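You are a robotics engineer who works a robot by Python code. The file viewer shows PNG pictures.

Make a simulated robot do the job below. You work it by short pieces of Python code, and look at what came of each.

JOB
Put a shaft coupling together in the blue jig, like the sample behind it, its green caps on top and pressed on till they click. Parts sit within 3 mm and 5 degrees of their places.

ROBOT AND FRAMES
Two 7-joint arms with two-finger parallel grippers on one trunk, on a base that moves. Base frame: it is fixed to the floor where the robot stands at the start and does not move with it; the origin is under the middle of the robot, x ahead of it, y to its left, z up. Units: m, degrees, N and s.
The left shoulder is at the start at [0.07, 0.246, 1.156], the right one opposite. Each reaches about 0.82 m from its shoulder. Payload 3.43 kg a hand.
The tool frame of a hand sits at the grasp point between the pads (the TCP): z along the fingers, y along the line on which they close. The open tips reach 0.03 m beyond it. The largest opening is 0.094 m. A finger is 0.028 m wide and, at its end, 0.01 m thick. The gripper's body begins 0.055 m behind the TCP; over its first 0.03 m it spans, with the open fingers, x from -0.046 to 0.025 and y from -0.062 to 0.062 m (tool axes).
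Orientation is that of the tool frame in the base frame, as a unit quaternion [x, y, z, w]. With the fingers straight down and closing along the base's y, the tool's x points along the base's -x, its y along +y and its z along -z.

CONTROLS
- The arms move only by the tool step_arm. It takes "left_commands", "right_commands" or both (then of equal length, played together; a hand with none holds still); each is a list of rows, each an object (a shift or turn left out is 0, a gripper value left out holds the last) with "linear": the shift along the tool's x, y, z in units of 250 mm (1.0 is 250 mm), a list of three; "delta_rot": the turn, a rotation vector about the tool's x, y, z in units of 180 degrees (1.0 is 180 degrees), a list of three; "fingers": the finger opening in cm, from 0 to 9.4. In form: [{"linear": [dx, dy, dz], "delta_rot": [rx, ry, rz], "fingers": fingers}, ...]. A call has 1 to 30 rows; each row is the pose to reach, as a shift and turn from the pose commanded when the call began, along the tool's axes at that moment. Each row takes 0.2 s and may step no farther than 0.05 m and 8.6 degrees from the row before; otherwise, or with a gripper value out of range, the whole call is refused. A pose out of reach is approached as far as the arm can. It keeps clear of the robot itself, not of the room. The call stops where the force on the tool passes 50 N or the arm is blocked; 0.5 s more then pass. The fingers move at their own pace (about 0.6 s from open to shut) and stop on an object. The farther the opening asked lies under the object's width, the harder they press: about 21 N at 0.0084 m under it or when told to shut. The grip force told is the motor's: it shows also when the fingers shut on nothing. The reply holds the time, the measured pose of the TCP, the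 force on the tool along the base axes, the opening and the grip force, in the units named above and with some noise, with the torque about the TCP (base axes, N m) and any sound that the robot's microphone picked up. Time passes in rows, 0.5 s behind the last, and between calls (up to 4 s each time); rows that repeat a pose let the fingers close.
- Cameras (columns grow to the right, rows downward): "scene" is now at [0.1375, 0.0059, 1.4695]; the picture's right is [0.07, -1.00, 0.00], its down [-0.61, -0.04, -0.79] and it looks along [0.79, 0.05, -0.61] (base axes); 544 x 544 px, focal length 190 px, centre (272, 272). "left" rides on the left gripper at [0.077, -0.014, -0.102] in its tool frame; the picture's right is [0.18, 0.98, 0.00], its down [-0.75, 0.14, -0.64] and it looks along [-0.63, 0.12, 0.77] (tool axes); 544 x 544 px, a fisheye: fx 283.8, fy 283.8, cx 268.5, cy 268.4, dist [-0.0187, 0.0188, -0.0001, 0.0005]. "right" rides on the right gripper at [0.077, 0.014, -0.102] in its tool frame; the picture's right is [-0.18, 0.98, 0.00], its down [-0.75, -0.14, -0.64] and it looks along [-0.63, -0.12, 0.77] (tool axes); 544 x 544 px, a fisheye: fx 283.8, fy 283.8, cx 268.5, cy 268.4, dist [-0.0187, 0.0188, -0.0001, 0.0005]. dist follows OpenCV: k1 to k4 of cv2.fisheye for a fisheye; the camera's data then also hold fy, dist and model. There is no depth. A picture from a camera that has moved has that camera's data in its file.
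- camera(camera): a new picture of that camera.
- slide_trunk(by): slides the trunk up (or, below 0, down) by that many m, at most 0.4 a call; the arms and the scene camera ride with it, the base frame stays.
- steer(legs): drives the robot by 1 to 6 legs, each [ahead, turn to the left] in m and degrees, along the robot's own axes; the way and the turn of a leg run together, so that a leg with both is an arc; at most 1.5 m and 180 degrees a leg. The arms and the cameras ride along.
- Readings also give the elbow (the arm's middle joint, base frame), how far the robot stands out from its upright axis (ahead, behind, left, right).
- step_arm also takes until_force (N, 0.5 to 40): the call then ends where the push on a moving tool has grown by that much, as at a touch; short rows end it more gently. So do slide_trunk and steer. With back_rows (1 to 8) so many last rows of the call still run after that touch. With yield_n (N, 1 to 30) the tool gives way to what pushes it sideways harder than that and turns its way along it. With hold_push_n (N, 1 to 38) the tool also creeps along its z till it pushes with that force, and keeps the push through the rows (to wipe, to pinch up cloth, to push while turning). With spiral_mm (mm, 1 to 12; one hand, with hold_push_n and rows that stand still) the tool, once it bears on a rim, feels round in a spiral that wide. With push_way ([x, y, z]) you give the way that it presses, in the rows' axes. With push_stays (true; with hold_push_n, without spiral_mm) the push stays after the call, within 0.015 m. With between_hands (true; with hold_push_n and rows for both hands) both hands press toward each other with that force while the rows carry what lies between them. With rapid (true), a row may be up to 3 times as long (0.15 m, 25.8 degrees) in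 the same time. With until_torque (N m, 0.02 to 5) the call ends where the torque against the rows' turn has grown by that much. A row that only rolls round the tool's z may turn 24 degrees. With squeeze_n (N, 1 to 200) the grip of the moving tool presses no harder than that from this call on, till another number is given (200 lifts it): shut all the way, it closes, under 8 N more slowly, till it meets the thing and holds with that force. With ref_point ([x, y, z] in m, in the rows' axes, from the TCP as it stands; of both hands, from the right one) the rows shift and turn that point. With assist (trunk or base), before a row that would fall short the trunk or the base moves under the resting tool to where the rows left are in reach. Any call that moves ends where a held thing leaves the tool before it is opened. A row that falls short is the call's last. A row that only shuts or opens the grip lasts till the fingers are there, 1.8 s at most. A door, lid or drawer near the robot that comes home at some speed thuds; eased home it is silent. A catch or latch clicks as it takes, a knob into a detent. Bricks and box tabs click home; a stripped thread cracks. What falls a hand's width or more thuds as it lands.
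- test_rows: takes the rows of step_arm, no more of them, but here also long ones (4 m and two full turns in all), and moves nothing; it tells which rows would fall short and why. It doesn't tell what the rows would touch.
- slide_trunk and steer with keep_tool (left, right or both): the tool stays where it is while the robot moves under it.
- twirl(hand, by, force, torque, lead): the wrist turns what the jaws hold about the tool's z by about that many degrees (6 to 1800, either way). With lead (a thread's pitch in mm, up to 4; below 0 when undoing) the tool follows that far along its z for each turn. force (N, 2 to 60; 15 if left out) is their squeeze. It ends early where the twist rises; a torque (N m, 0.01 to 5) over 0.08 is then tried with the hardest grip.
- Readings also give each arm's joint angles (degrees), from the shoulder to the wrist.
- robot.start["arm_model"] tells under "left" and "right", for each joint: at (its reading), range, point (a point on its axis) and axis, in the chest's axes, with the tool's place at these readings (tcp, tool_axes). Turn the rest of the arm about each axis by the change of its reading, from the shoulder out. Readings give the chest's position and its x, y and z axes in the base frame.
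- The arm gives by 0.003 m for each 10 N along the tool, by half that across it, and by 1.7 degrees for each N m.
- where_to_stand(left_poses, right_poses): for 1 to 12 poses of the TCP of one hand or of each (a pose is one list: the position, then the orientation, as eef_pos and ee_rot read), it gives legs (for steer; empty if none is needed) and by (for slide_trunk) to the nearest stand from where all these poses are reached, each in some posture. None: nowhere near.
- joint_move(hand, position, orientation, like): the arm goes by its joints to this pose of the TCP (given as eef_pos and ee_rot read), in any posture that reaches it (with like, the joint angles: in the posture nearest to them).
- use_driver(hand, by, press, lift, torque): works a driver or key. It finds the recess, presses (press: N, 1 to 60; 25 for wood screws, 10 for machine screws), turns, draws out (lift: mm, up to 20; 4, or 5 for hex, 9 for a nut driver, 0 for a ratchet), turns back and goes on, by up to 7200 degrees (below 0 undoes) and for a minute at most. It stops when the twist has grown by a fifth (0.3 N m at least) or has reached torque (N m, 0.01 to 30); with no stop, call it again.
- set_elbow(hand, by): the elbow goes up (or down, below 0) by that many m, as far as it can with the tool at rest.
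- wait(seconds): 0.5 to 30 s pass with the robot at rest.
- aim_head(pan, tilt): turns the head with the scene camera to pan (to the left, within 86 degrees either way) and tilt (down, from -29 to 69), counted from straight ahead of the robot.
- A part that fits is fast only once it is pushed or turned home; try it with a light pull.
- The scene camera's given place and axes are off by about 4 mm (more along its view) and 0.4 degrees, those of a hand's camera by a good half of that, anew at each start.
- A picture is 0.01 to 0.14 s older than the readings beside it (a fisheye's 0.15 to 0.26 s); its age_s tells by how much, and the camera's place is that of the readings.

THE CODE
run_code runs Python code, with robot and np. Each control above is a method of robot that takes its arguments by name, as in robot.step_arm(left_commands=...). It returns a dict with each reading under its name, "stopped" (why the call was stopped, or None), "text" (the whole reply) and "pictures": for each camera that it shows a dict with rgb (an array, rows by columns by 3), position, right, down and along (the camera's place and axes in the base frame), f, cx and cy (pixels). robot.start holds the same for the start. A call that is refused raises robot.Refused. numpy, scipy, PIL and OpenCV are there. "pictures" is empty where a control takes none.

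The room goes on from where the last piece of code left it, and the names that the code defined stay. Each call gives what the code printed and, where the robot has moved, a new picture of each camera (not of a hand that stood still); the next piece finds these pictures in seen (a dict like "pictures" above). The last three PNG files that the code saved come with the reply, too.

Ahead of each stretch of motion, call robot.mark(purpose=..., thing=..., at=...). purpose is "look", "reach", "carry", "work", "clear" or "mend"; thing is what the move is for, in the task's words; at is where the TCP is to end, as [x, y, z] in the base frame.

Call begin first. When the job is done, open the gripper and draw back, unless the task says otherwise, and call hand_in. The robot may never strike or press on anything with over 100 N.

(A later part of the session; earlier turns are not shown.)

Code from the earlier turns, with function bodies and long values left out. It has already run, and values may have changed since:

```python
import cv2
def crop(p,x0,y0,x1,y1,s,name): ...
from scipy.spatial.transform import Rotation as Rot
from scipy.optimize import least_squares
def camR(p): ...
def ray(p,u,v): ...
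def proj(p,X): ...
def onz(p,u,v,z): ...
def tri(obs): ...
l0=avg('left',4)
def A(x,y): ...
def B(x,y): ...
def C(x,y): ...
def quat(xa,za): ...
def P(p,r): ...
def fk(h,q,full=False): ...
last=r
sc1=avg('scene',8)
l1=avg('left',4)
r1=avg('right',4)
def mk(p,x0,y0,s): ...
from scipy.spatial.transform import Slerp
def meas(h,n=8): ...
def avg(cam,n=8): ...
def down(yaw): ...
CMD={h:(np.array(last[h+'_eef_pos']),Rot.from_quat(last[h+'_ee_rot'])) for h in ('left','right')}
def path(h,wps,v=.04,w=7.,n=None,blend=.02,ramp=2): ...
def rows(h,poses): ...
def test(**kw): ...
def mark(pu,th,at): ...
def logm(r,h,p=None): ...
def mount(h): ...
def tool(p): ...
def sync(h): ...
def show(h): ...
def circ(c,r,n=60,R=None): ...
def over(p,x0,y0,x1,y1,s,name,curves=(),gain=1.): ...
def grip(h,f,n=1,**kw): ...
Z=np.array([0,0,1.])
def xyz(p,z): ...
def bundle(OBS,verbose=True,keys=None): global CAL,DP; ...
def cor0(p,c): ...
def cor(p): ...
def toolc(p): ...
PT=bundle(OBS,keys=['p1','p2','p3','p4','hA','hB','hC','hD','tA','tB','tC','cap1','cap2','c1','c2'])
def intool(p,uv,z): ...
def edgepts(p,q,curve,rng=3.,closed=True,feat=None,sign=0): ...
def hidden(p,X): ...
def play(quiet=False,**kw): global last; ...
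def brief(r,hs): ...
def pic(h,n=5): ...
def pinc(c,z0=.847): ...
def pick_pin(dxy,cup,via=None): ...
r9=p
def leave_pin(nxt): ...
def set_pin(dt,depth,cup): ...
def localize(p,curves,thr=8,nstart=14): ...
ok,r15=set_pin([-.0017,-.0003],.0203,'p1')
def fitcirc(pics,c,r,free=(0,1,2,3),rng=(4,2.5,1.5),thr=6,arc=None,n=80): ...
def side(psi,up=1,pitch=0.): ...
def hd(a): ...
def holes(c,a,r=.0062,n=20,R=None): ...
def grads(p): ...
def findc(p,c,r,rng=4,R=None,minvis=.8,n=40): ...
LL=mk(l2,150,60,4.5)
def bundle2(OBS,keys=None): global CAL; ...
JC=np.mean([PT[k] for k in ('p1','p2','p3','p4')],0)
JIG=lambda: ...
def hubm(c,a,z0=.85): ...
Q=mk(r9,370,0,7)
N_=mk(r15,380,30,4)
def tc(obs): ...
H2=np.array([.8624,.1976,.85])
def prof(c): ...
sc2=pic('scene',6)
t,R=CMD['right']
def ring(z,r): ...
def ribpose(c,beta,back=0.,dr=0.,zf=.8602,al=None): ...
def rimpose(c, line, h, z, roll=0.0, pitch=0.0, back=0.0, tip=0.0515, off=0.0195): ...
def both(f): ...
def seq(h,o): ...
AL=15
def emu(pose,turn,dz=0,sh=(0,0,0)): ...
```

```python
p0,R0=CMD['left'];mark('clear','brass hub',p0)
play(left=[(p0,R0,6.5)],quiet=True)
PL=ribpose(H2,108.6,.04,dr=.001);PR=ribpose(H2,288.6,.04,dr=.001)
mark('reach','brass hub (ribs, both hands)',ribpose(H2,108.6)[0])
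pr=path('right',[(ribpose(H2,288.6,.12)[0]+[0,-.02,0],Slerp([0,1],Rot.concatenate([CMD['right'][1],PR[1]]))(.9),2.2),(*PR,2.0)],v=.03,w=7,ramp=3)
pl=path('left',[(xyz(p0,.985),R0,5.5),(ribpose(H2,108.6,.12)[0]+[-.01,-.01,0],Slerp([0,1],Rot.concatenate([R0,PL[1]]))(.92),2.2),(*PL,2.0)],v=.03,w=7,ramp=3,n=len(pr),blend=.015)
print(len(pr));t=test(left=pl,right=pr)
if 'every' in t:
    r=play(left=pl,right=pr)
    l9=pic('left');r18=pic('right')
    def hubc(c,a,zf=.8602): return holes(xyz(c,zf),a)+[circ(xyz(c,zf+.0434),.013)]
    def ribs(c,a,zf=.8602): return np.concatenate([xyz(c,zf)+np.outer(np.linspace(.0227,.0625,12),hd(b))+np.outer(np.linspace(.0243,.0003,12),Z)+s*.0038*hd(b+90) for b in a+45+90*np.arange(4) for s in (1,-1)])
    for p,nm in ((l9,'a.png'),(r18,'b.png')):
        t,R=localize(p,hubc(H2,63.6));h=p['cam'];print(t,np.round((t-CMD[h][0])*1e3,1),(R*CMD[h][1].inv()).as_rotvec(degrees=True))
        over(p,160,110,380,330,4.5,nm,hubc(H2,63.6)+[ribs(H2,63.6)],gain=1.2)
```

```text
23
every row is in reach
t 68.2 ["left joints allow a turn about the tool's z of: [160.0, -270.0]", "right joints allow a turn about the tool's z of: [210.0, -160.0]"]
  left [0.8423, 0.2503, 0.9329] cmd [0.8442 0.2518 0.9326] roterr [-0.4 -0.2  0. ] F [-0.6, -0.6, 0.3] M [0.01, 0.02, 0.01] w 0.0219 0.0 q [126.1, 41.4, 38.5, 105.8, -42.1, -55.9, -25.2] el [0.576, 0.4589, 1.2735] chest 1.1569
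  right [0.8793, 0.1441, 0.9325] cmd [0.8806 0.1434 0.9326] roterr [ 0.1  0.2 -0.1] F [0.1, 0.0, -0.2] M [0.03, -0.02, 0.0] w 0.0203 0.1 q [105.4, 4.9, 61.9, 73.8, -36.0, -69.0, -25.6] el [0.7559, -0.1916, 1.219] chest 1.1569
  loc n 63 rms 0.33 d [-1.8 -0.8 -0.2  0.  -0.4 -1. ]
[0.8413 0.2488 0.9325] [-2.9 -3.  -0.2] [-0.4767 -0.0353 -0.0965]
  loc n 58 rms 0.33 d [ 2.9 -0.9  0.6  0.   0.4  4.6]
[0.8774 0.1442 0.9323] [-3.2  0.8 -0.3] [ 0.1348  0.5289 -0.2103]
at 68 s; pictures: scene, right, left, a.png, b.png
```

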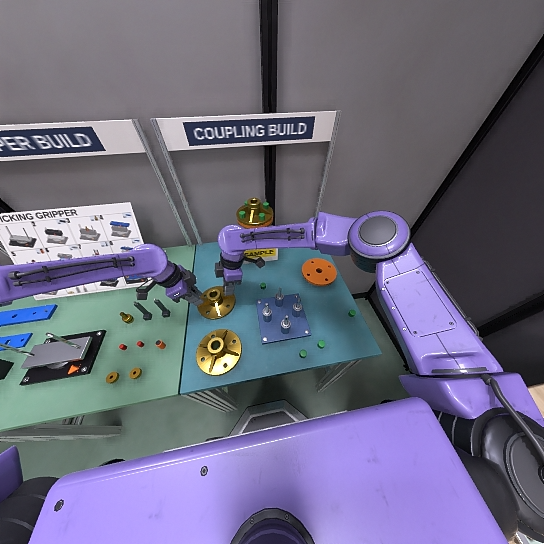

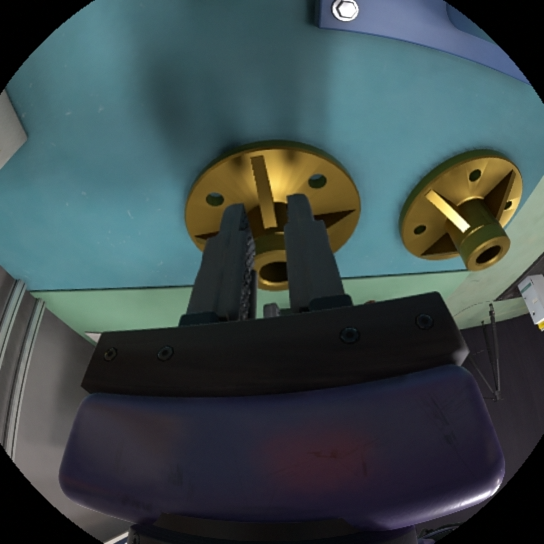

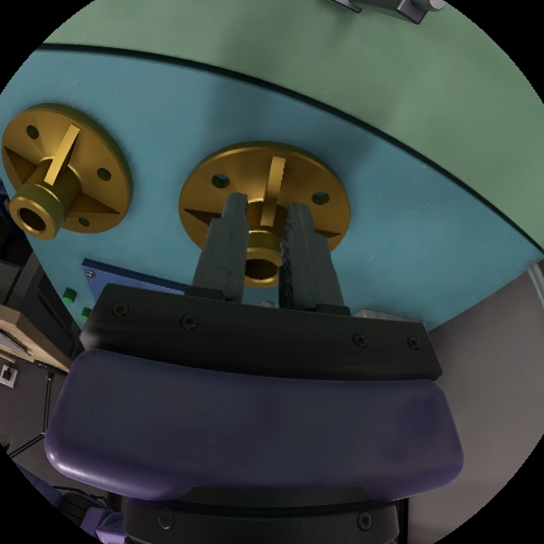

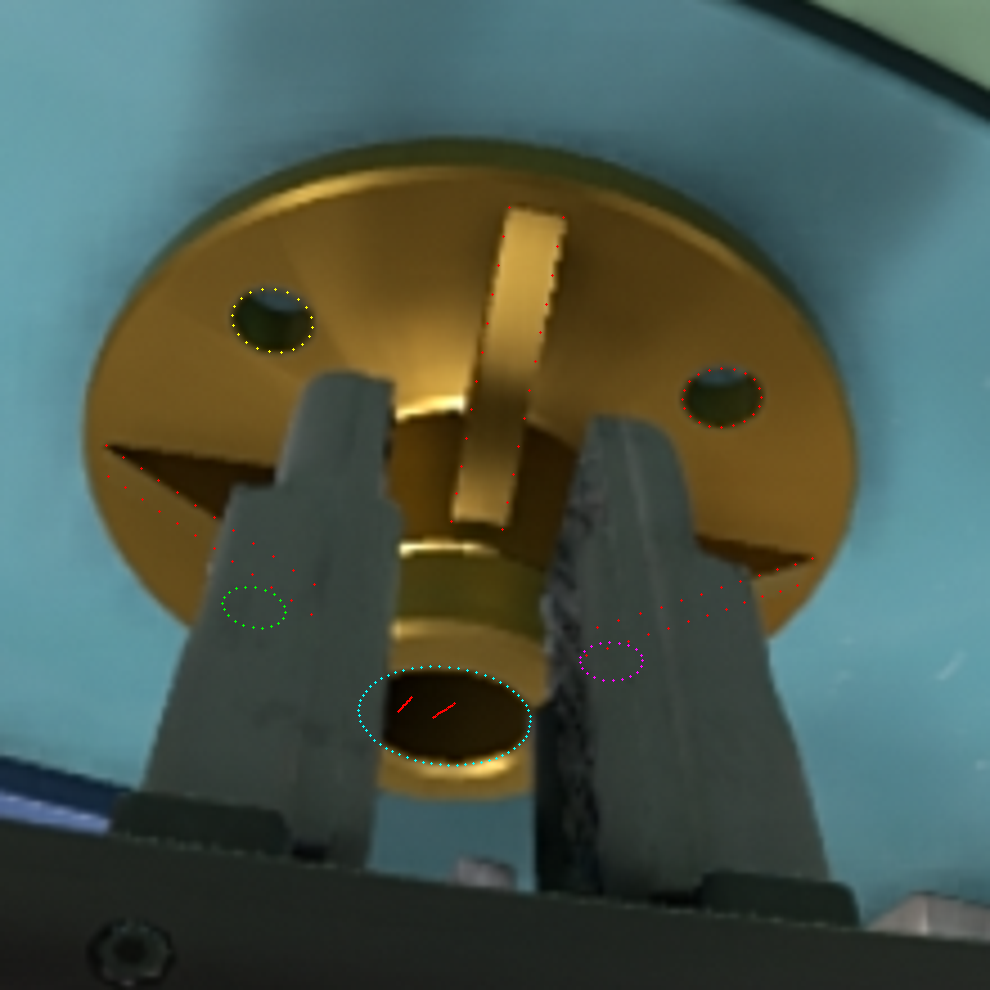

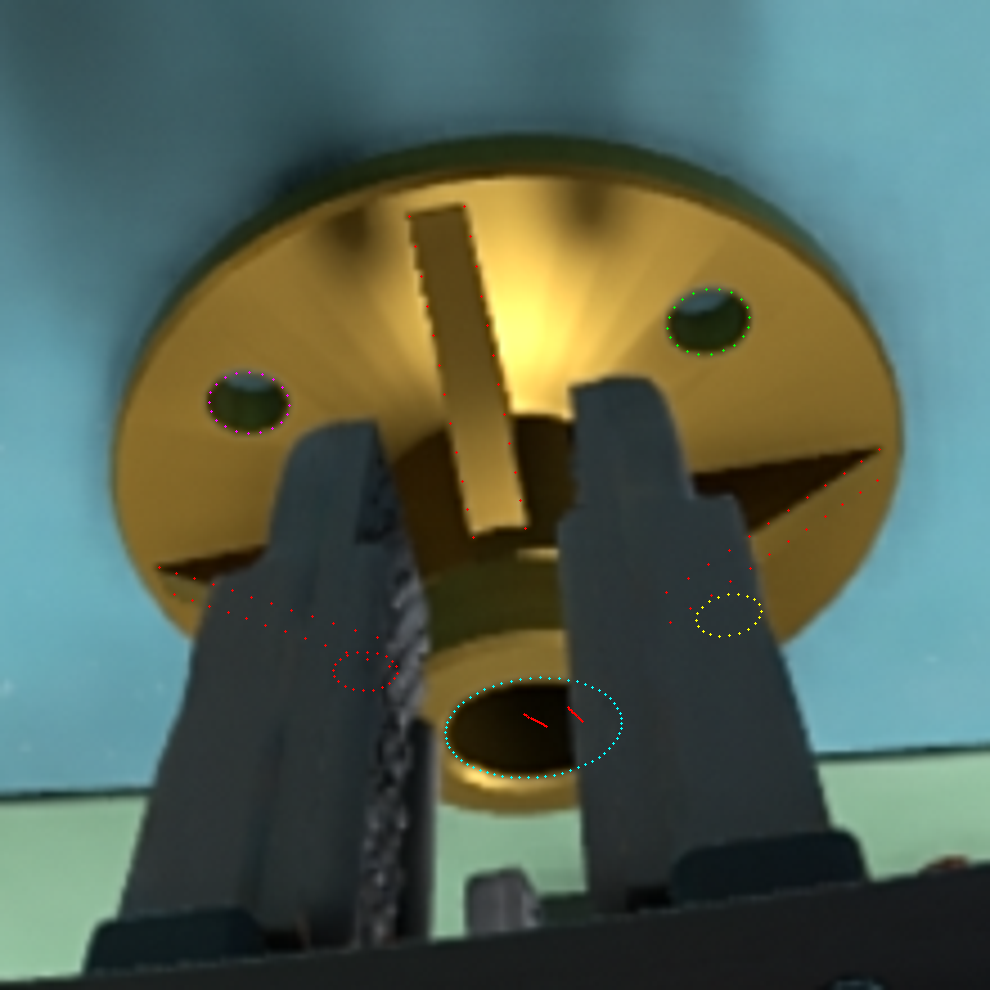

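```python
def resync(p,k=.7):
    h=p['cam'];t,R=toolc(p);Rm=Rot.concatenate([R,Rot.from_quat(last[h+'_ee_rot'])]).mean()
    CMD[h]=(t,Slerp([0,1],Rot.concatenate([CMD[h][1],Rm]))(k))
resync(l9);resync(r18)
mark('reach','brass hub (ribs, both hands)',ribpose(H2,108.6)[0])
def two(f): return dict(left=f('left',0),right=f('right',180))
r=play(**two(lambda h,o:[(*ribpose(H2,108.6+o,b,dr=d),f) for b,d,f in ((.033,.001,1.8),(.022,.001,1.6),(.011,.001,1.4),(.004,.0005,1.3),(0,0,1.3),(0,-.002,1.3),(0,-.003,1.3))]))
r=play(**two(lambda h,o:[(*ribpose(H2,108.6+o,dr=-.003),0.)]))
l10=pic('left',4);r19=pic('right',4)
for p,nm in ((l10,'a.png'),(r19,'b.png')):
    t,R=localize(p,hubc(H2,63.6));h=p['cam'];print(t,np.round((t-CMD[h][0])*1e3,1),(R*CMD[h][1].inv()).as_rotvec(degrees=True))
    over(p,150,130,390,330,4.5,nm,hubc(H2,63.6)+[ribs(H2,63.6)],gain=1.3)
```

```text
t 69.9 ["left joints allow a turn about the tool's z of: [160.0, -270.0]", "right joints allow a turn about the tool's z of: [200.0, -160.0]"]
  left [0.851, 0.2398, 0.8942] cmd [0.8488 0.2382 0.894 ] roterr [ 0.1  0.1 -0.2] F [-0.8, 1.2, 1.5] M [0.03, 0.01, -0.03] w 0.0127 0.1 q [120.4, 37.0, 38.0, 102.6, -45.0, -50.3, -26.0] el [0.6028, 0.444, 1.2595] chest 1.1569
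  right [0.8787, 0.1568, 0.8959] cmd [0.876 0.157 0.894] roterr [ 0.  -0.2  0.2] F [-0.1, -0.7, 0.6] M [-0.04, 0.01, -0.05] w 0.0145 0.0 q [101.6, 1.3, 59.8, 70.2, -38.4, -65.1, -27.1] el [0.756, -0.1717, 1.2016] chest 1.1569
t 70.5 ['left_mean force: [-0.65, 1.44, 0.67]', 'right_mean force: [0.06, -0.39, 0.12]', "left joints allow a turn about the tool's z of: [160.0, -270.0]", "right joints allow a turn about the tool's z of: [200.0, -160.0]"]
  left [0.8506, 0.2401, 0.8943] cmd [0.8488 0.2382 0.894 ] roterr [ 0.2  0.1 -0.1] F [-1.5, 1.3, 0.9] M [0.03, 0.04, 0.02] w 0.0078 20.7 q [120.5, 37.1, 38.0, 102.7, -45.1, -50.4, -25.9] el [0.6028, 0.444, 1.2595] chest 1.1569
  right [0.8787, 0.1565, 0.8958] cmd [0.876 0.157 0.894] roterr [-0.1 -0.1 -0.1] F [1.5, -1.6, 0.4] M [-0.07, 0.04, -0.08] w 0.0079 20.9 q [101.6, 1.3, 59.7, 70.1, -38.3, -65.3, -27.0] el [0.7574, -0.1716, 1.2016] chest 1.1569
  loc n 37 rms 0.27 d [-1.6 -1.3  0.5  0.5 -0.3  0.1]
[0.8484 0.2392 0.8935] [-0.4  1.1 -0.5] [ 0.1182  0.075  -0.0691]
  loc n 38 rms 0.2 d [ 2.2 -1.8  1.1  0.4  0.7 -0.1]
[0.8758 0.1567 0.8942] [-0.2 -0.4  0.2] [ 0.0552 -0.1852 -0.0537]
at 71 s; pictures: scene, right, left, a.png, b.png
```

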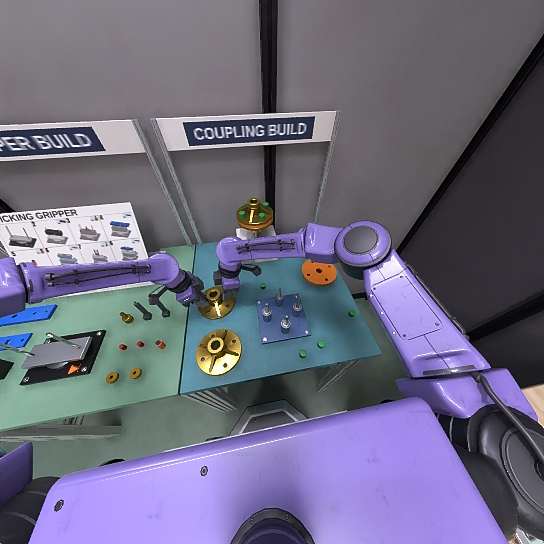

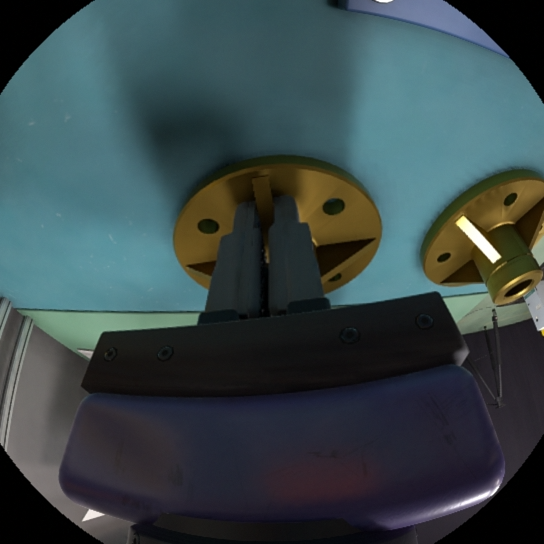

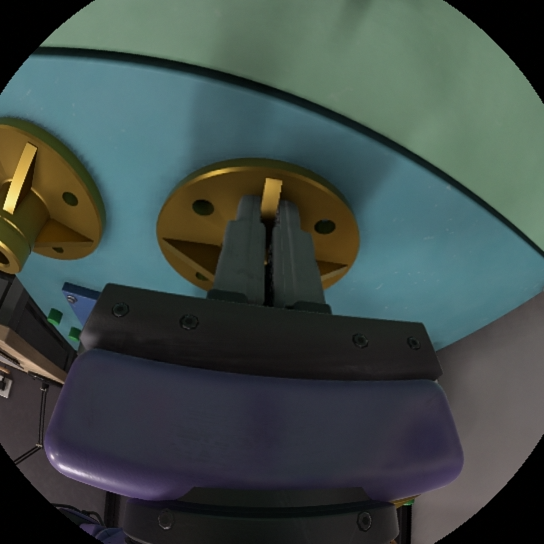

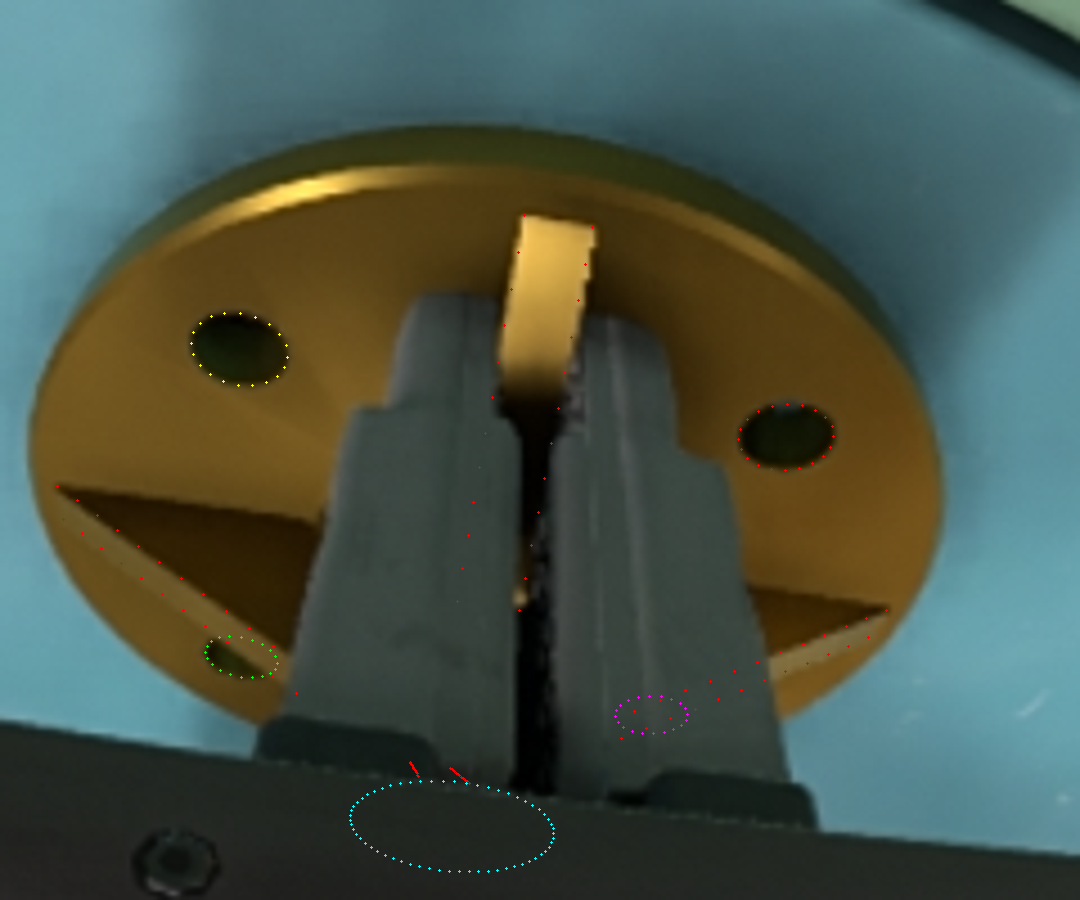

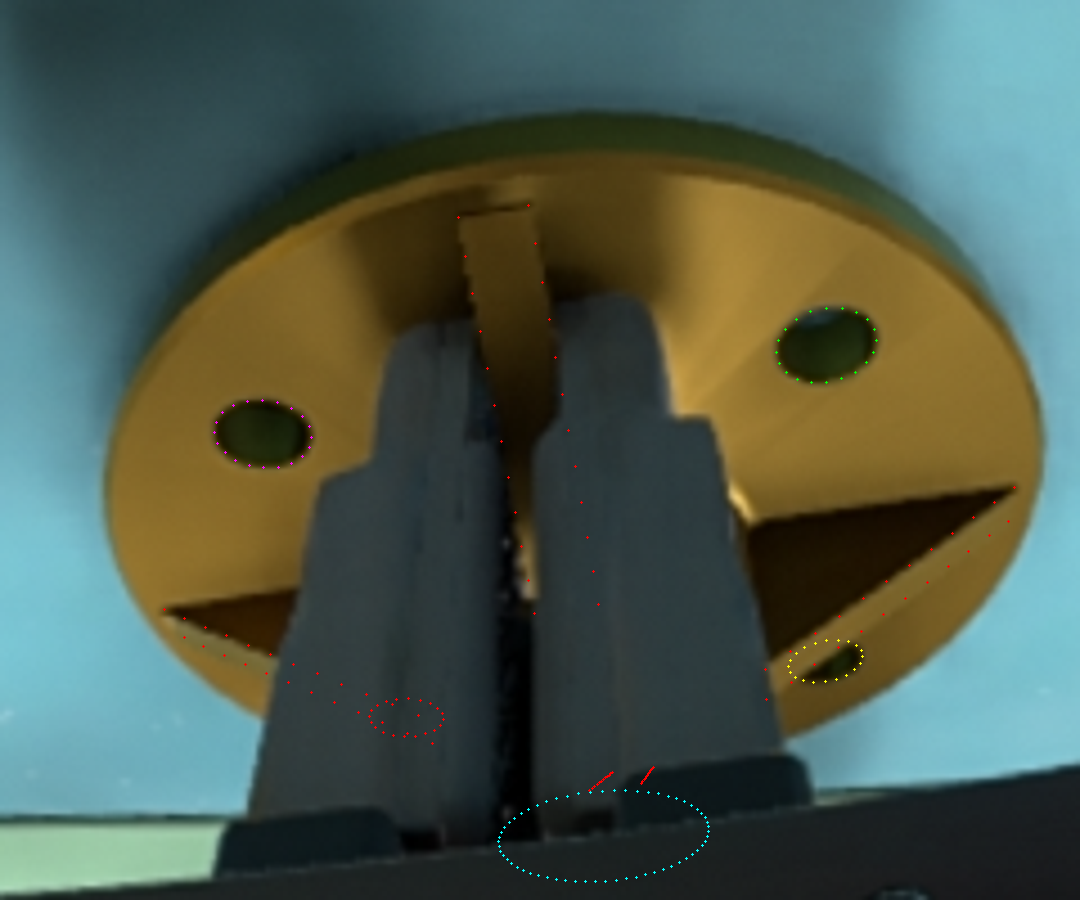

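```python
DR=-.0062
mark('carry','brass hub',ribpose(JC,83.6,zf=.963)[0])
r=play(**two(lambda h,o:[(*ribpose(H2,108.6+o,dr=d,zf=.8602+dz),0.) for d,dz in ((-.0046,0),(DR,.0005),(DR,.003),(DR,.007),(DR,.010),(DR,.010),(DR,.010))]))
l11=pic('left',4);r20=pic('right',4)
def slip(a,b):
    out=[]
    for c in ({'left':[(203,207),(324,227),(273,183)],'right':[(208,226),(333,206),(260,181)]}[a['cam']]):
        ga=np.float32(np.mean(a['rgb'],2));gb=np.float32(np.mean(b['rgb'],2));x,y=c
        m=cv2.matchTemplate(cv2.resize(gb[y-21:y+21,x-25:x+25],None,fx=4,fy=4,interpolation=cv2.INTER_CUBIC),cv2.resize(ga[y-11:y+11,x-15:x+15],None,fx=4,fy=4,interpolation=cv2.INTER_CUBIC),cv2.TM_CCOEFF_NORMED)
        _,s,_,l=cv2.minMaxLoc(m);out.append((l[0]/4-10,l[1]/4-10,round(s,2)))
    print('  slip px',a['cam'],out);return out
slip(l10,l11);slip(r19,r20)
```

```text
t 72.2 ['left_mean force: [-3.39, 9.67, -9.65]', 'right_mean force: [2.8, -9.34, -7.67]', "left joints allow a turn about the tool's z of: [160.0, -270.0]", "right joints allow a turn about the tool's z of: [200.0, -160.0]"]
  left [0.8543, 0.2403, 0.8982] cmd [0.8498 0.2351 0.904 ] roterr [ 0.6  0.4 -0. ] F [-3.7, 8.8, -8.0] M [0.19, -0.01, -0.02] w 0.0078 20.6 q [121.4, 36.5, 37.9, 102.7, -44.1, -51.4, -25.3] el [0.5997, 0.4437, 1.2651] chest 1.1567
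  right [0.8815, 0.1566, 0.9003] cmd [0.875  0.1601 0.904 ] roterr [-0.6 -0.2 -0.1] F [3.8, -9.2, -8.8] M [-0.26, -0.02, -0.01] w 0.0078 21.2 q [102.5, 1.0, 59.7, 70.1, -37.5, -66.3, -26.5] el [0.7561, -0.1707, 1.2039] chest 1.1567
  slip px left [(0.25, 0.0, 0.99), (0.0, 0.0, 0.99), (0.0, -0.25, 1.0)]
  slip px right [(-0.25, 0.0, 0.99), (-0.25, -0.25, 0.99), (-0.25, -0.25, 0.97)]
at 72 s; pictures: scene, right, left
```

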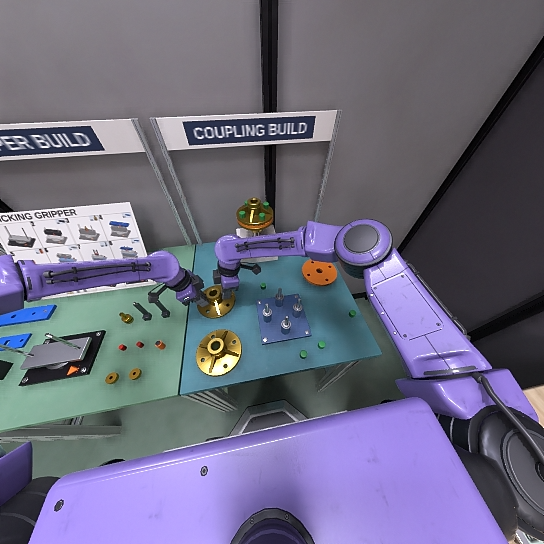

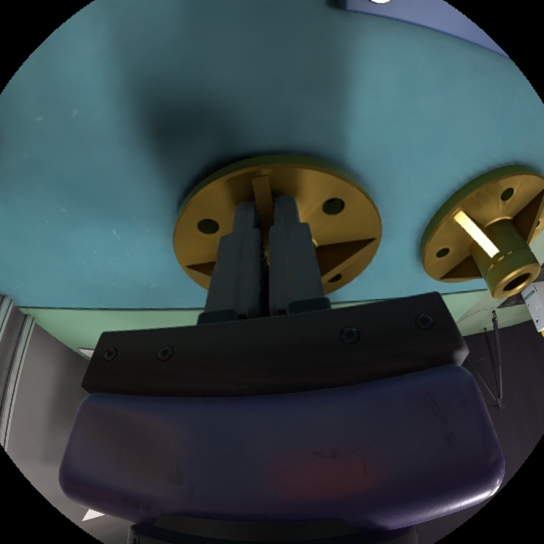

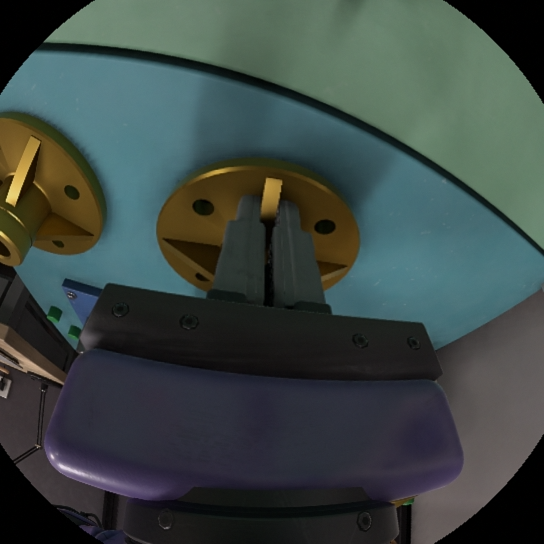

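```python
def ease(n,ramp=2):
    sp=np.array([min(1,(i+1)/(ramp+1),(n-i)/(ramp+1)) for i in range(n)]);return np.cumsum(sp)/sp.sum()
DR=-.008
r=play(**two(lambda h,o:[(*ribpose(H2,108.6+o,dr=DR,zf=.8702+.03*s),0.) for s in ease(5)]))
a=slip(l10,pic('left',2));b=slip(r19,pic('right',2))
assert not r['stopped'] and max(abs(x[1]) for x in a+b)<1.6
r=play(**two(lambda h,o:[(*ribpose(H2,108.6+o,dr=DR,zf=.9002+.085*s),0.) for s in ease(9)]))
l12=pic('left',3);r21=pic('right',3);a=slip(l10,l12);b=slip(r19,r21)
```

```text
t 73.5 ["left joints allow a turn about the tool's z of: [160.0, -260.0]", "right joints allow a turn about the tool's z of: [190.0, -160.0]"]
  left [0.8519, 0.2402, 0.9287] cmd [0.8503 0.2334 0.934 ] roterr [ 0.9  0.4 -0.2] F [-5.6, 13.4, -7.5] M [0.3, 0.05, -0.03] w 0.0078 20.7 q [124.5, 37.9, 39.5, 103.4, -41.7, -56.4, -23.8] el [0.5934, 0.4474, 1.2726] chest 1.1565
  right [0.8808, 0.1582, 0.9312] cmd [0.8745 0.1618 0.934 ] roterr [-1.1 -0.3 -0.2] F [5.3, -13.2, -8.9] M [-0.36, -0.1, -0.04] w 0.0078 20.7 q [105.8, 1.4, 60.8, 70.9, -34.9, -69.4, -24.9] el [0.754, -0.1718, 1.2217] chest 1.1565
  slip px left [(0.0, -0.25, 0.98), (0.25, -0.25, 0.97), (0.0, -0.5, 0.99)]
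  slip px right [(-0.25, 0.0, 0.99), (0.0, -0.5, 0.97), (-0.25, -0.5, 0.89)]
t 75.7 ["left joints allow a turn about the tool's z of: [170.0, -250.0]", "right joints allow a turn about the tool's z of: [190.0, -180.0]"]
  left [0.8512, 0.2399, 1.0149] cmd [0.8503 0.2334 1.019 ] roterr [ 0.9  0.4 -0.2] F [-5.8, 14.2, -8.2] M [0.41, 0.09, -0.06] w 0.0078 21.8 q [134.7, 39.1, 41.2, 103.8, -31.3, -67.7, -21.6] el [0.5627, 0.4462, 1.3094] chest 1.1556
  right [0.877, 0.1564, 1.0164] cmd [0.8745 0.1618 1.019 ] roterr [-1.5 -0.5 -0.2] F [6.2, -14.0, -9.4] M [-0.54, -0.15, -0.09] w 0.0078 21.6 q [113.5, 2.9, 65.1, 71.2, -27.5, -79.4, -21.0] el [0.7406, -0.183, 1.2607] chest 1.1556
  slip px left [(-0.25, 2.0, 0.71), (0.25, 1.0, 0.75), (0.0, -0.75, 0.99)]
  slip px right [(-0.5, 1.5, 0.76), (0.0, 1.0, 0.82), (0.0, -0.5, 0.89)]
at 76 s; pictures: scene, right, left
```

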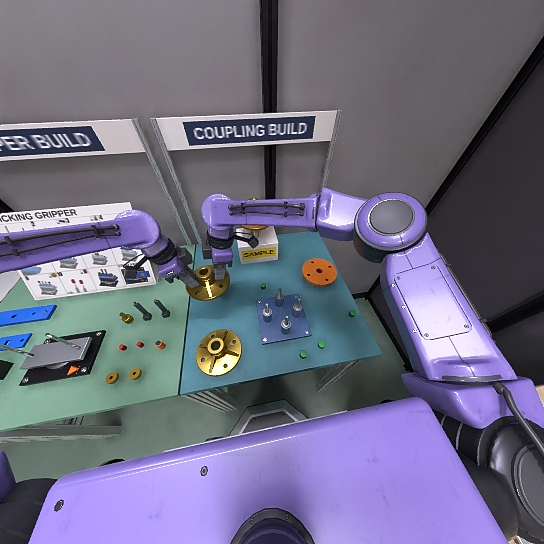

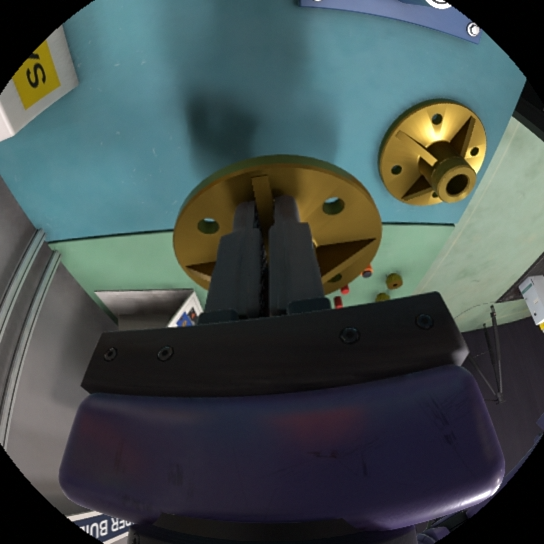

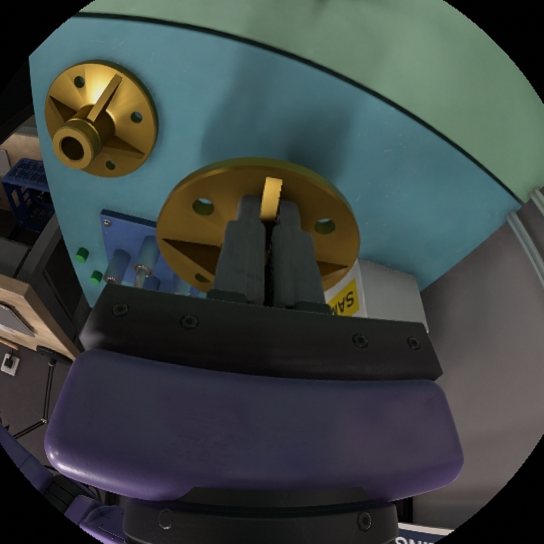

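```python
def basepose(r): return np.r_[r['robot x, y, heading'][:2],0],np.degrees(np.arctan2(r['chest axes'][0][1],r['chest axes'][0][0]))
def turn(legs,**kw):
    global last
    b0,h0=basepose(last);r=robot.steer(legs=legs,**kw);last=r;b1,h1=basepose(r);Rz=Rot.from_euler('z',h1-h0,degrees=True)
    if all(l[0]==0 for l in legs) and np.linalg.norm(b1-b0)<.004: b0=b1=(b0+b1)/2
    for h in CMD:
        if kw.get('keep_tool') not in (h,'both'): CMD[h]=(b1+Rz.apply(CMD[h][0]-b0),Rz*CMD[h][1])
    print(r['robot x, y, heading'],h1-h0,r['chest position']);brief(r,['left','right']);return h1-h0
dh=turn([[0,-25]])
l13=pic('left',3);r22=pic('right',3);a=slip(l10,l13);b=slip(r19,r22)
LINE=108.6+dh;print((CMD['left'][0]+CMD['right'][0])/2,LINE)
```

```text
[0.374, 0.0005, -16.3] -24.805940812030418 [0.3739, 0.0002, 1.1558]
t 77.8 []
  left [0.9075, 0.0156, 1.0142] cmd [0.9072 0.009  1.019 ] roterr [ 1.2  0.1 -0.3] F [-0.5, 14.2, -7.9] M [0.43, -0.05, -0.13] w 0.0078 21.0 q [133.7, 39.8, 42.6, 103.6, -32.2, -68.7, -20.7] el [0.733, 0.3287, 1.304] chest 1.1558
  right [0.8975, -0.0716, 1.0159] cmd [ 0.899  -0.0661  1.019 ] roterr [-1.5  0.1 -0.3] F [1.4, -15.0, -9.5] M [-0.52, 0.09, -0.08] w 0.0078 20.8 q [113.6, 2.9, 65.0, 71.1, -27.3, -79.5, -20.9] el [0.631, -0.3198, 1.2618] chest 1.1558
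  slip px left [(0.0, 0.75, 0.87), (-0.25, 1.5, 0.58), (-10.0, -10.0, 0.31)]
  slip px right [(-0.5, 0.75, 0.89), (-0.25, 0.0, 0.89), (1.25, 8.0, 0.66)]
[ 0.9031 -0.0286  1.019 ] 83.79405918796958
at 78 s; pictures: scene, right, left
```

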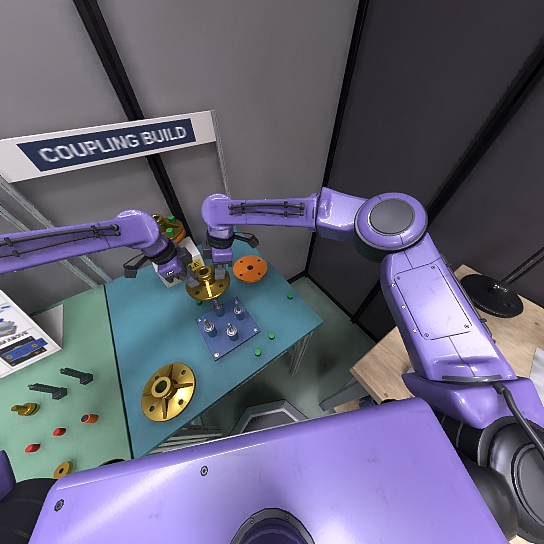

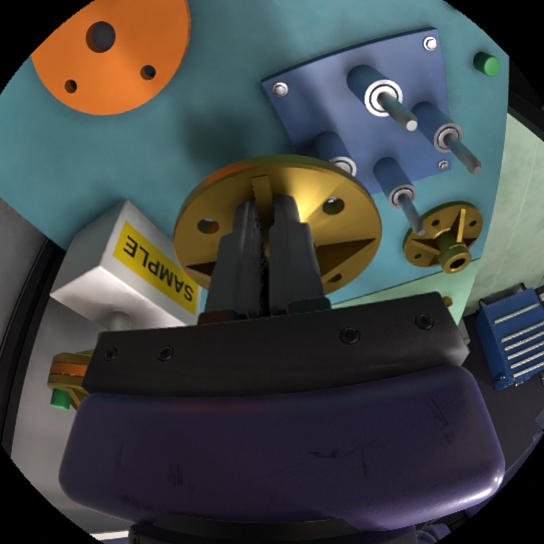

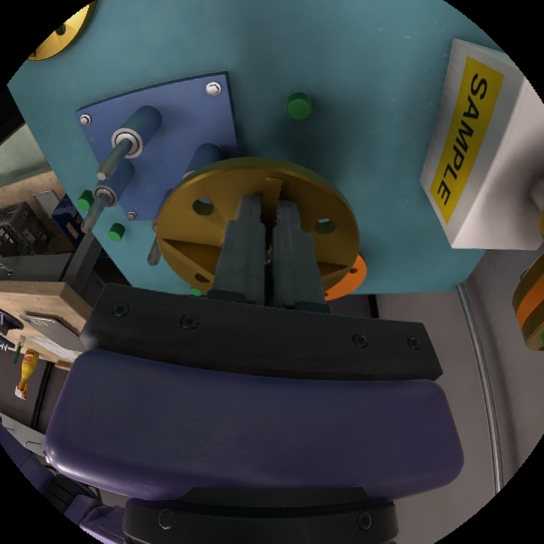

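```python
def rigid(shift=(0,0,0),yaw=0.,n=5,about=None,rv=None,f=0.,ss=None):
    c=(CMD['left'][0]+CMD['right'][0])/2 if about is None else np.array(about);rv=np.radians(np.array([0,0,yaw]) if rv is None else rv)
    return {h:[(c+np.array(shift)*s+Rot.from_rotvec(rv*s).apply(CMD[h][0]-c),Rot.from_rotvec(rv*s)*CMD[h][1],f) for s in (ease(n) if ss is None else ss)] for h in CMD}
c=(CMD['left'][0]+CMD['right'][0])/2
pp=rigid(xyz(JC-c,-.006),n=11)
if 'every' in test(**pp): r=play(**pp)
def fitpart(pics,c,a,curvesf,rngs=(5,3,2,1.5),tilt0=(0,0),sig=(.004,.004,.004,.02,.02,.03),thr=5,rep=True):
    x0=np.r_[c,tilt0,np.radians(a)];x=x0.copy()
    def pose(x): return x[:3],Rot.from_rotvec([x[3],x[4],0])*Rot.from_euler('z',x[5])
    for rg in rngs:
        D_=[];t,R=pose(x)
        for p in pics:
            q=cor(p)
            for cv,ok in curvesf(R.inv().apply(q['position']-t)):
                W=t+R.apply(cv);e,nn,g=edgepts(p,q,W,rg);ok=ok&(g>thr)
                if p['cam']!='scene': ok&=~hidden(p,W)
                if ok.any(): D_.append((q,cv[ok],e[ok],nn[ok]))
        def f(x):
            t,R=pose(x);return np.concatenate([(x-x0)/sig]+[np.sum((proj(q,t+R.apply(cv))-e)*nn,1) for q,cv,e,nn in D_])
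        s=least_squares(f,x,loss='soft_l1' if rg>2 else 'cauchy',f_scale=.6,x_scale=.002);x=s.x
    if rep: print('  part',x[:3],'tilt',np.degrees(x[3:5]).round(2),'yaw',np.degrees(x[5]).round(2),'med',np.median(abs(s.fun)).round(2),len(s.fun))
    return pose(x)
def hub_up(cam):
    # part frame: origin at middle of the flange's boss-side face, boss up, holes at 0,90..
    d=cam[:2]/np.linalg.norm(cam[:2]);out=[]
    for cv in holes([0,0,0],0,n=24):
        if cv.mean(0)[:2]@d>0: out.append((cv,np.ones(len(cv),bool)))
    cv=circ([0,0,-.0098],.0677,120);out.append((cv,cv[:,:2]@d>.0677**2/np.linalg.norm(cam[:2])+.005))
    cv=circ([0,0,-.001],.0677,120);out.append((cv,(cv[:,:2]@d<.0677**2/np.linalg.norm(cam[:2])-.005)&(cv[:,:2]@d>-.04)))
    return out
def partcurves(p,t,R,curvesf): return [t+R.apply(cv[ok]) for cv,ok in curvesf(R.inv().apply(cor(p)['position']-t)) if ok.any()]
def pintops(z=.9533): return [np.concatenate([circ(xyz(PT[k],z),.0033,12) for k in ('p1','p2','p3','p4')])]
l14=pic('left',4);r23=pic('right',4)
over(l14,120,20,420,320,3.6,'a.png',JIG()+pintops(),gain=1.3);over(r23,120,20,420,320,3.6,'b.png',JIG()+pintops(),gain=1.3)
```

```text
every row is in reach
t 80.5 ["left joints allow a turn about the tool's z of: [190.0, -260.0]", "right joints allow a turn about the tool's z of: [210.0, -220.0]"]
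  left [0.8007, 0.0108, 1.0082] cmd [0.8009 0.0036 1.013 ] roterr [ 1.1  0.  -0.1] F [0.8, 16.6, -6.2] M [0.33, -0.04, 0.05] w 0.0078 20.5 q [144.4, 42.2, 39.3, 125.9, -39.3, -59.8, -7.7] el [0.7047, 0.3474, 1.3263] chest 1.1547
  right [0.7911, -0.0768, 1.0108] cmd [ 0.7928 -0.0715  1.013 ] roterr [-1.6  0.3 -0.2] F [-1.1, -17.2, -10.8] M [-0.63, 0.06, -0.15] w 0.0078 20.6 q [123.7, 15.0, 62.8, 102.1, -34.1, -67.0, -11.9] el [0.5922, -0.3701, 1.3024] chest 1.1547
at 80 s; pictures: scene, right, left, a.png, b.png
```

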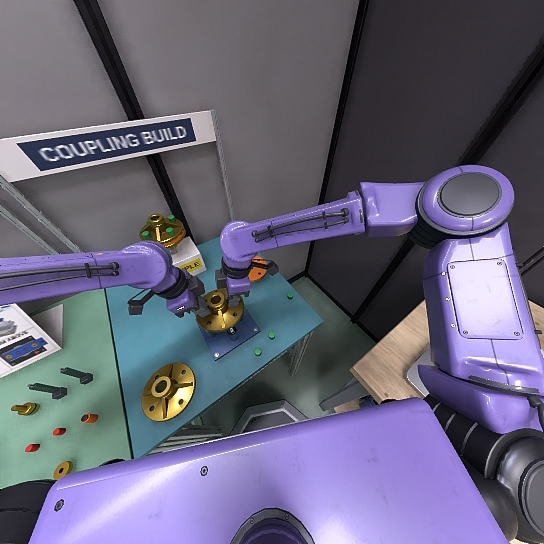

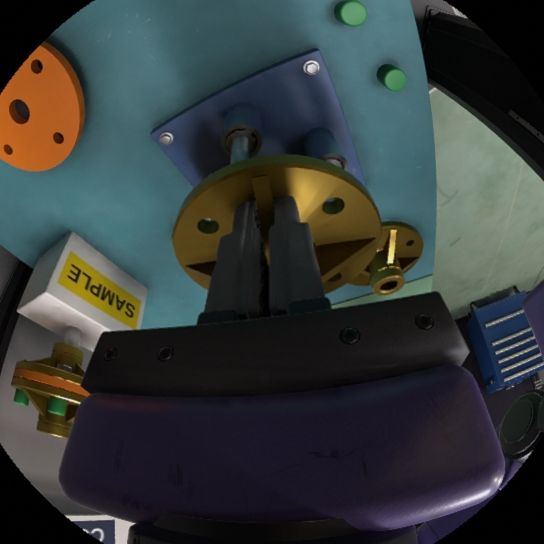

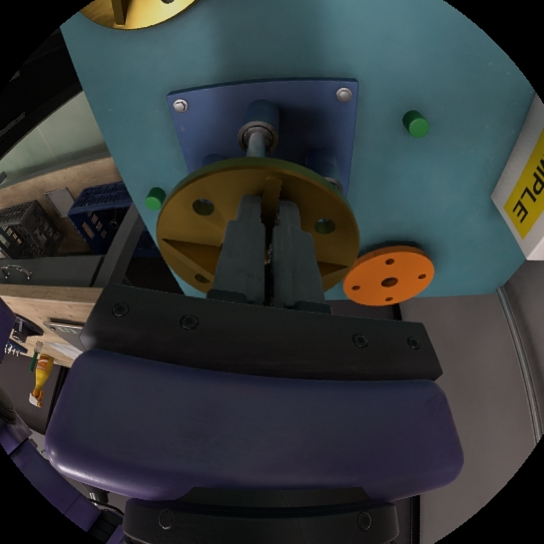

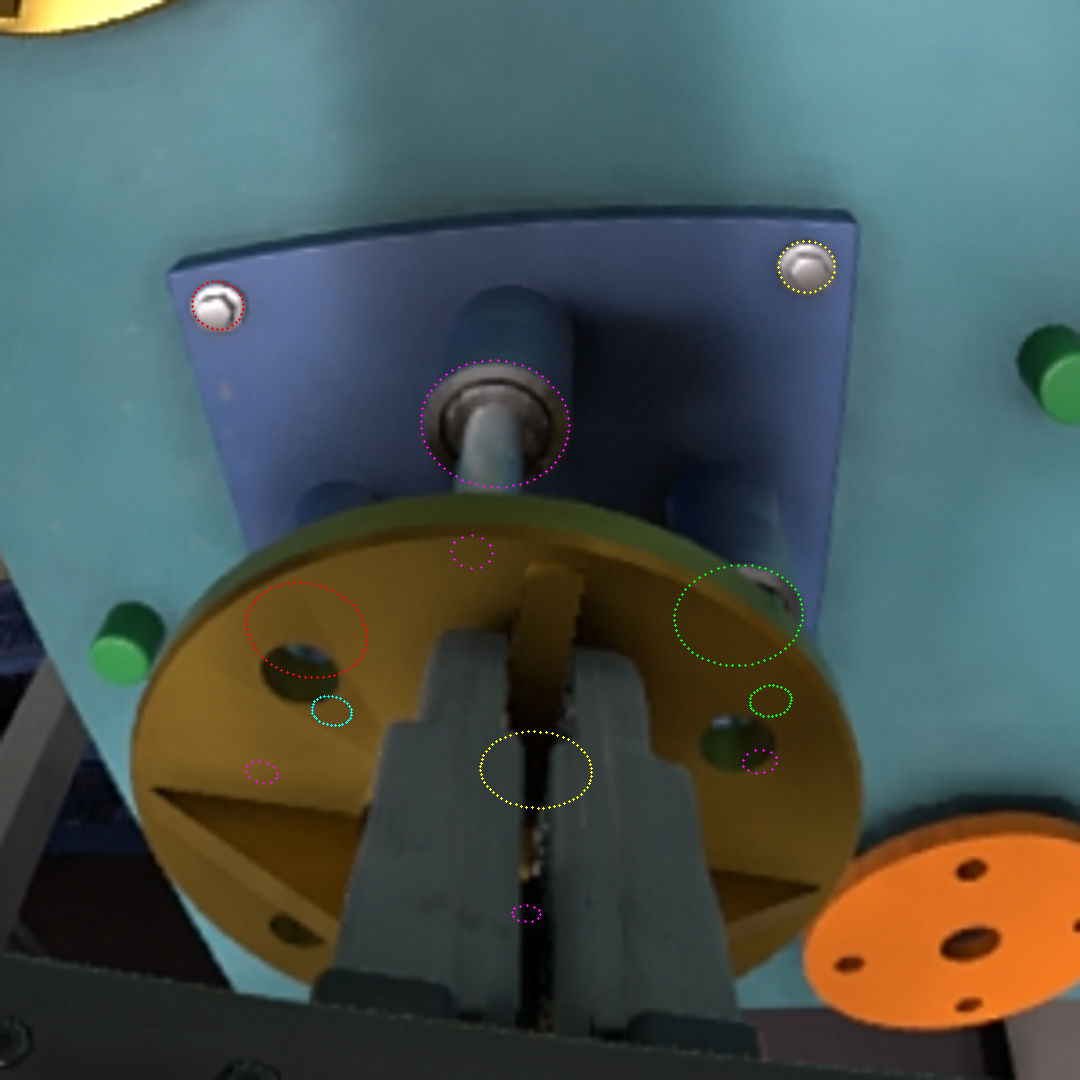

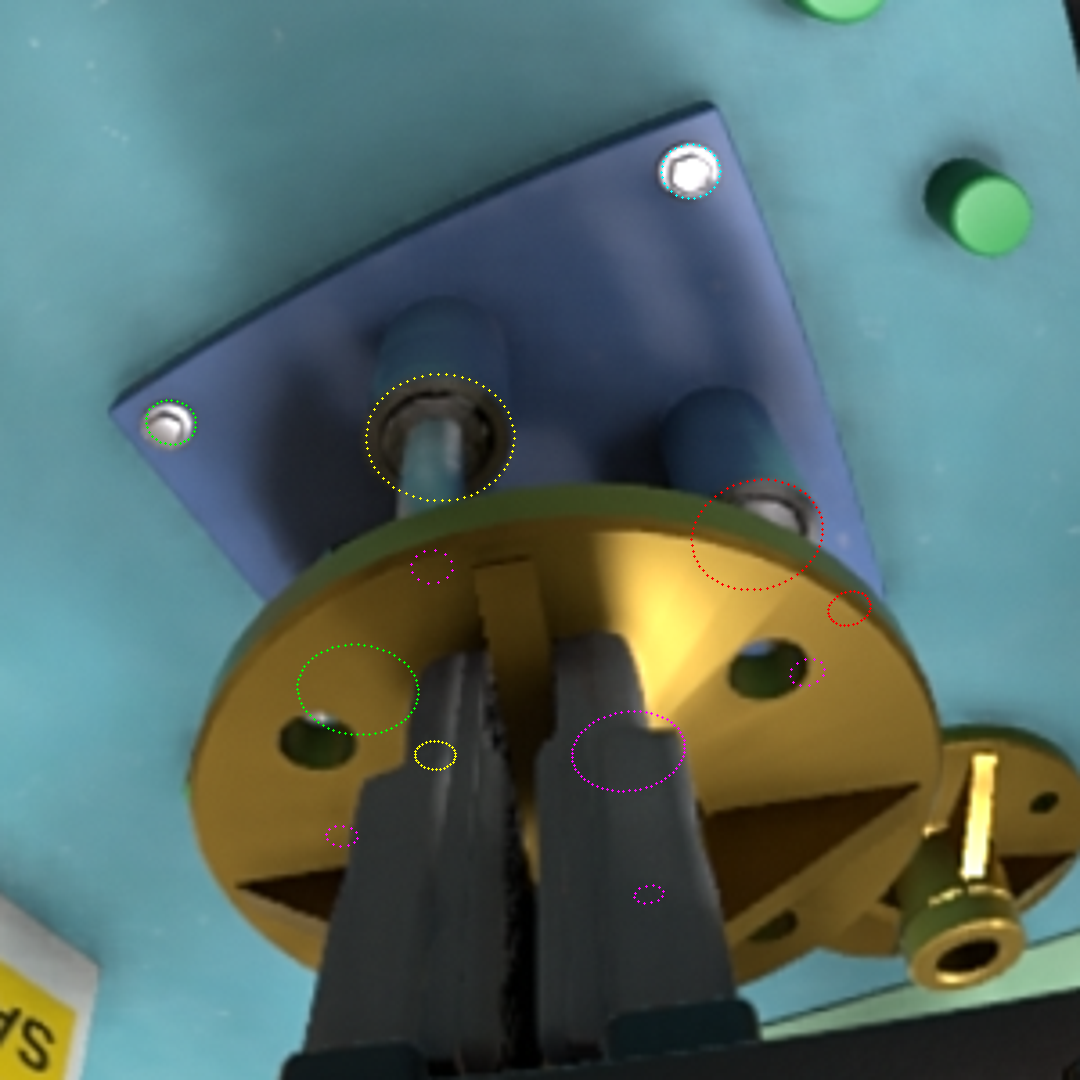

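```python
RAD=dict(p=.0145,w=.0064,d=.0062)
def LM(*ks): return [circ(PT[k],.0127 if k=='d0' else RAD[k[0]],50 if k[0]=='p' else 28) for k in ks]
localize(l14,LM('p4','w2','w3','d0','d3','d4','d1'));localize(r23,LM('p2','w1','w4','d0','d1','d4'))
for ps in ([l14],[r23],[l14,r23]): t,R=fitpart(ps,xyz(JC,.974),LINE-45,hub_up)
over(l14,140,130,380,320,4.5,'a.png',partcurves(l14,t,R,hub_up),gain=1.5);over(r23,160,130,400,320,4.5,'b.png',partcurves(r23,t,R,hub_up),gain=1.5)
print('reference, on the bench');fitpart([l10,r19],xyz(H2,.8602),63.6,hub_up)
```

```text
loc n 200 rms 0.32 d [-0.5 -0.7 -1.4 -3.7  0.2  2.4]
  loc n 164 rms 0.3 d [ 0.7 -0.5  0.5  0.8 -1.1  1.4]
  part [ 0.7954 -0.0332  0.9751] tilt [-1.39  0.19] yaw 38.74 med 0.16 103
  part [ 0.7951 -0.0339  0.9746] tilt [-1.31  0.26] yaw 38.78 med 0.17 114
  part [ 0.7952 -0.0336  0.9744] tilt [-1.14  0.27] yaw 38.67 med 0.2 208
reference, on the bench
  part [0.8624 0.1976 0.86  ] tilt [-0.06  0.02] yaw 63.58 med 0.18 213
at 80 s; pictures: a.png, b.png
```

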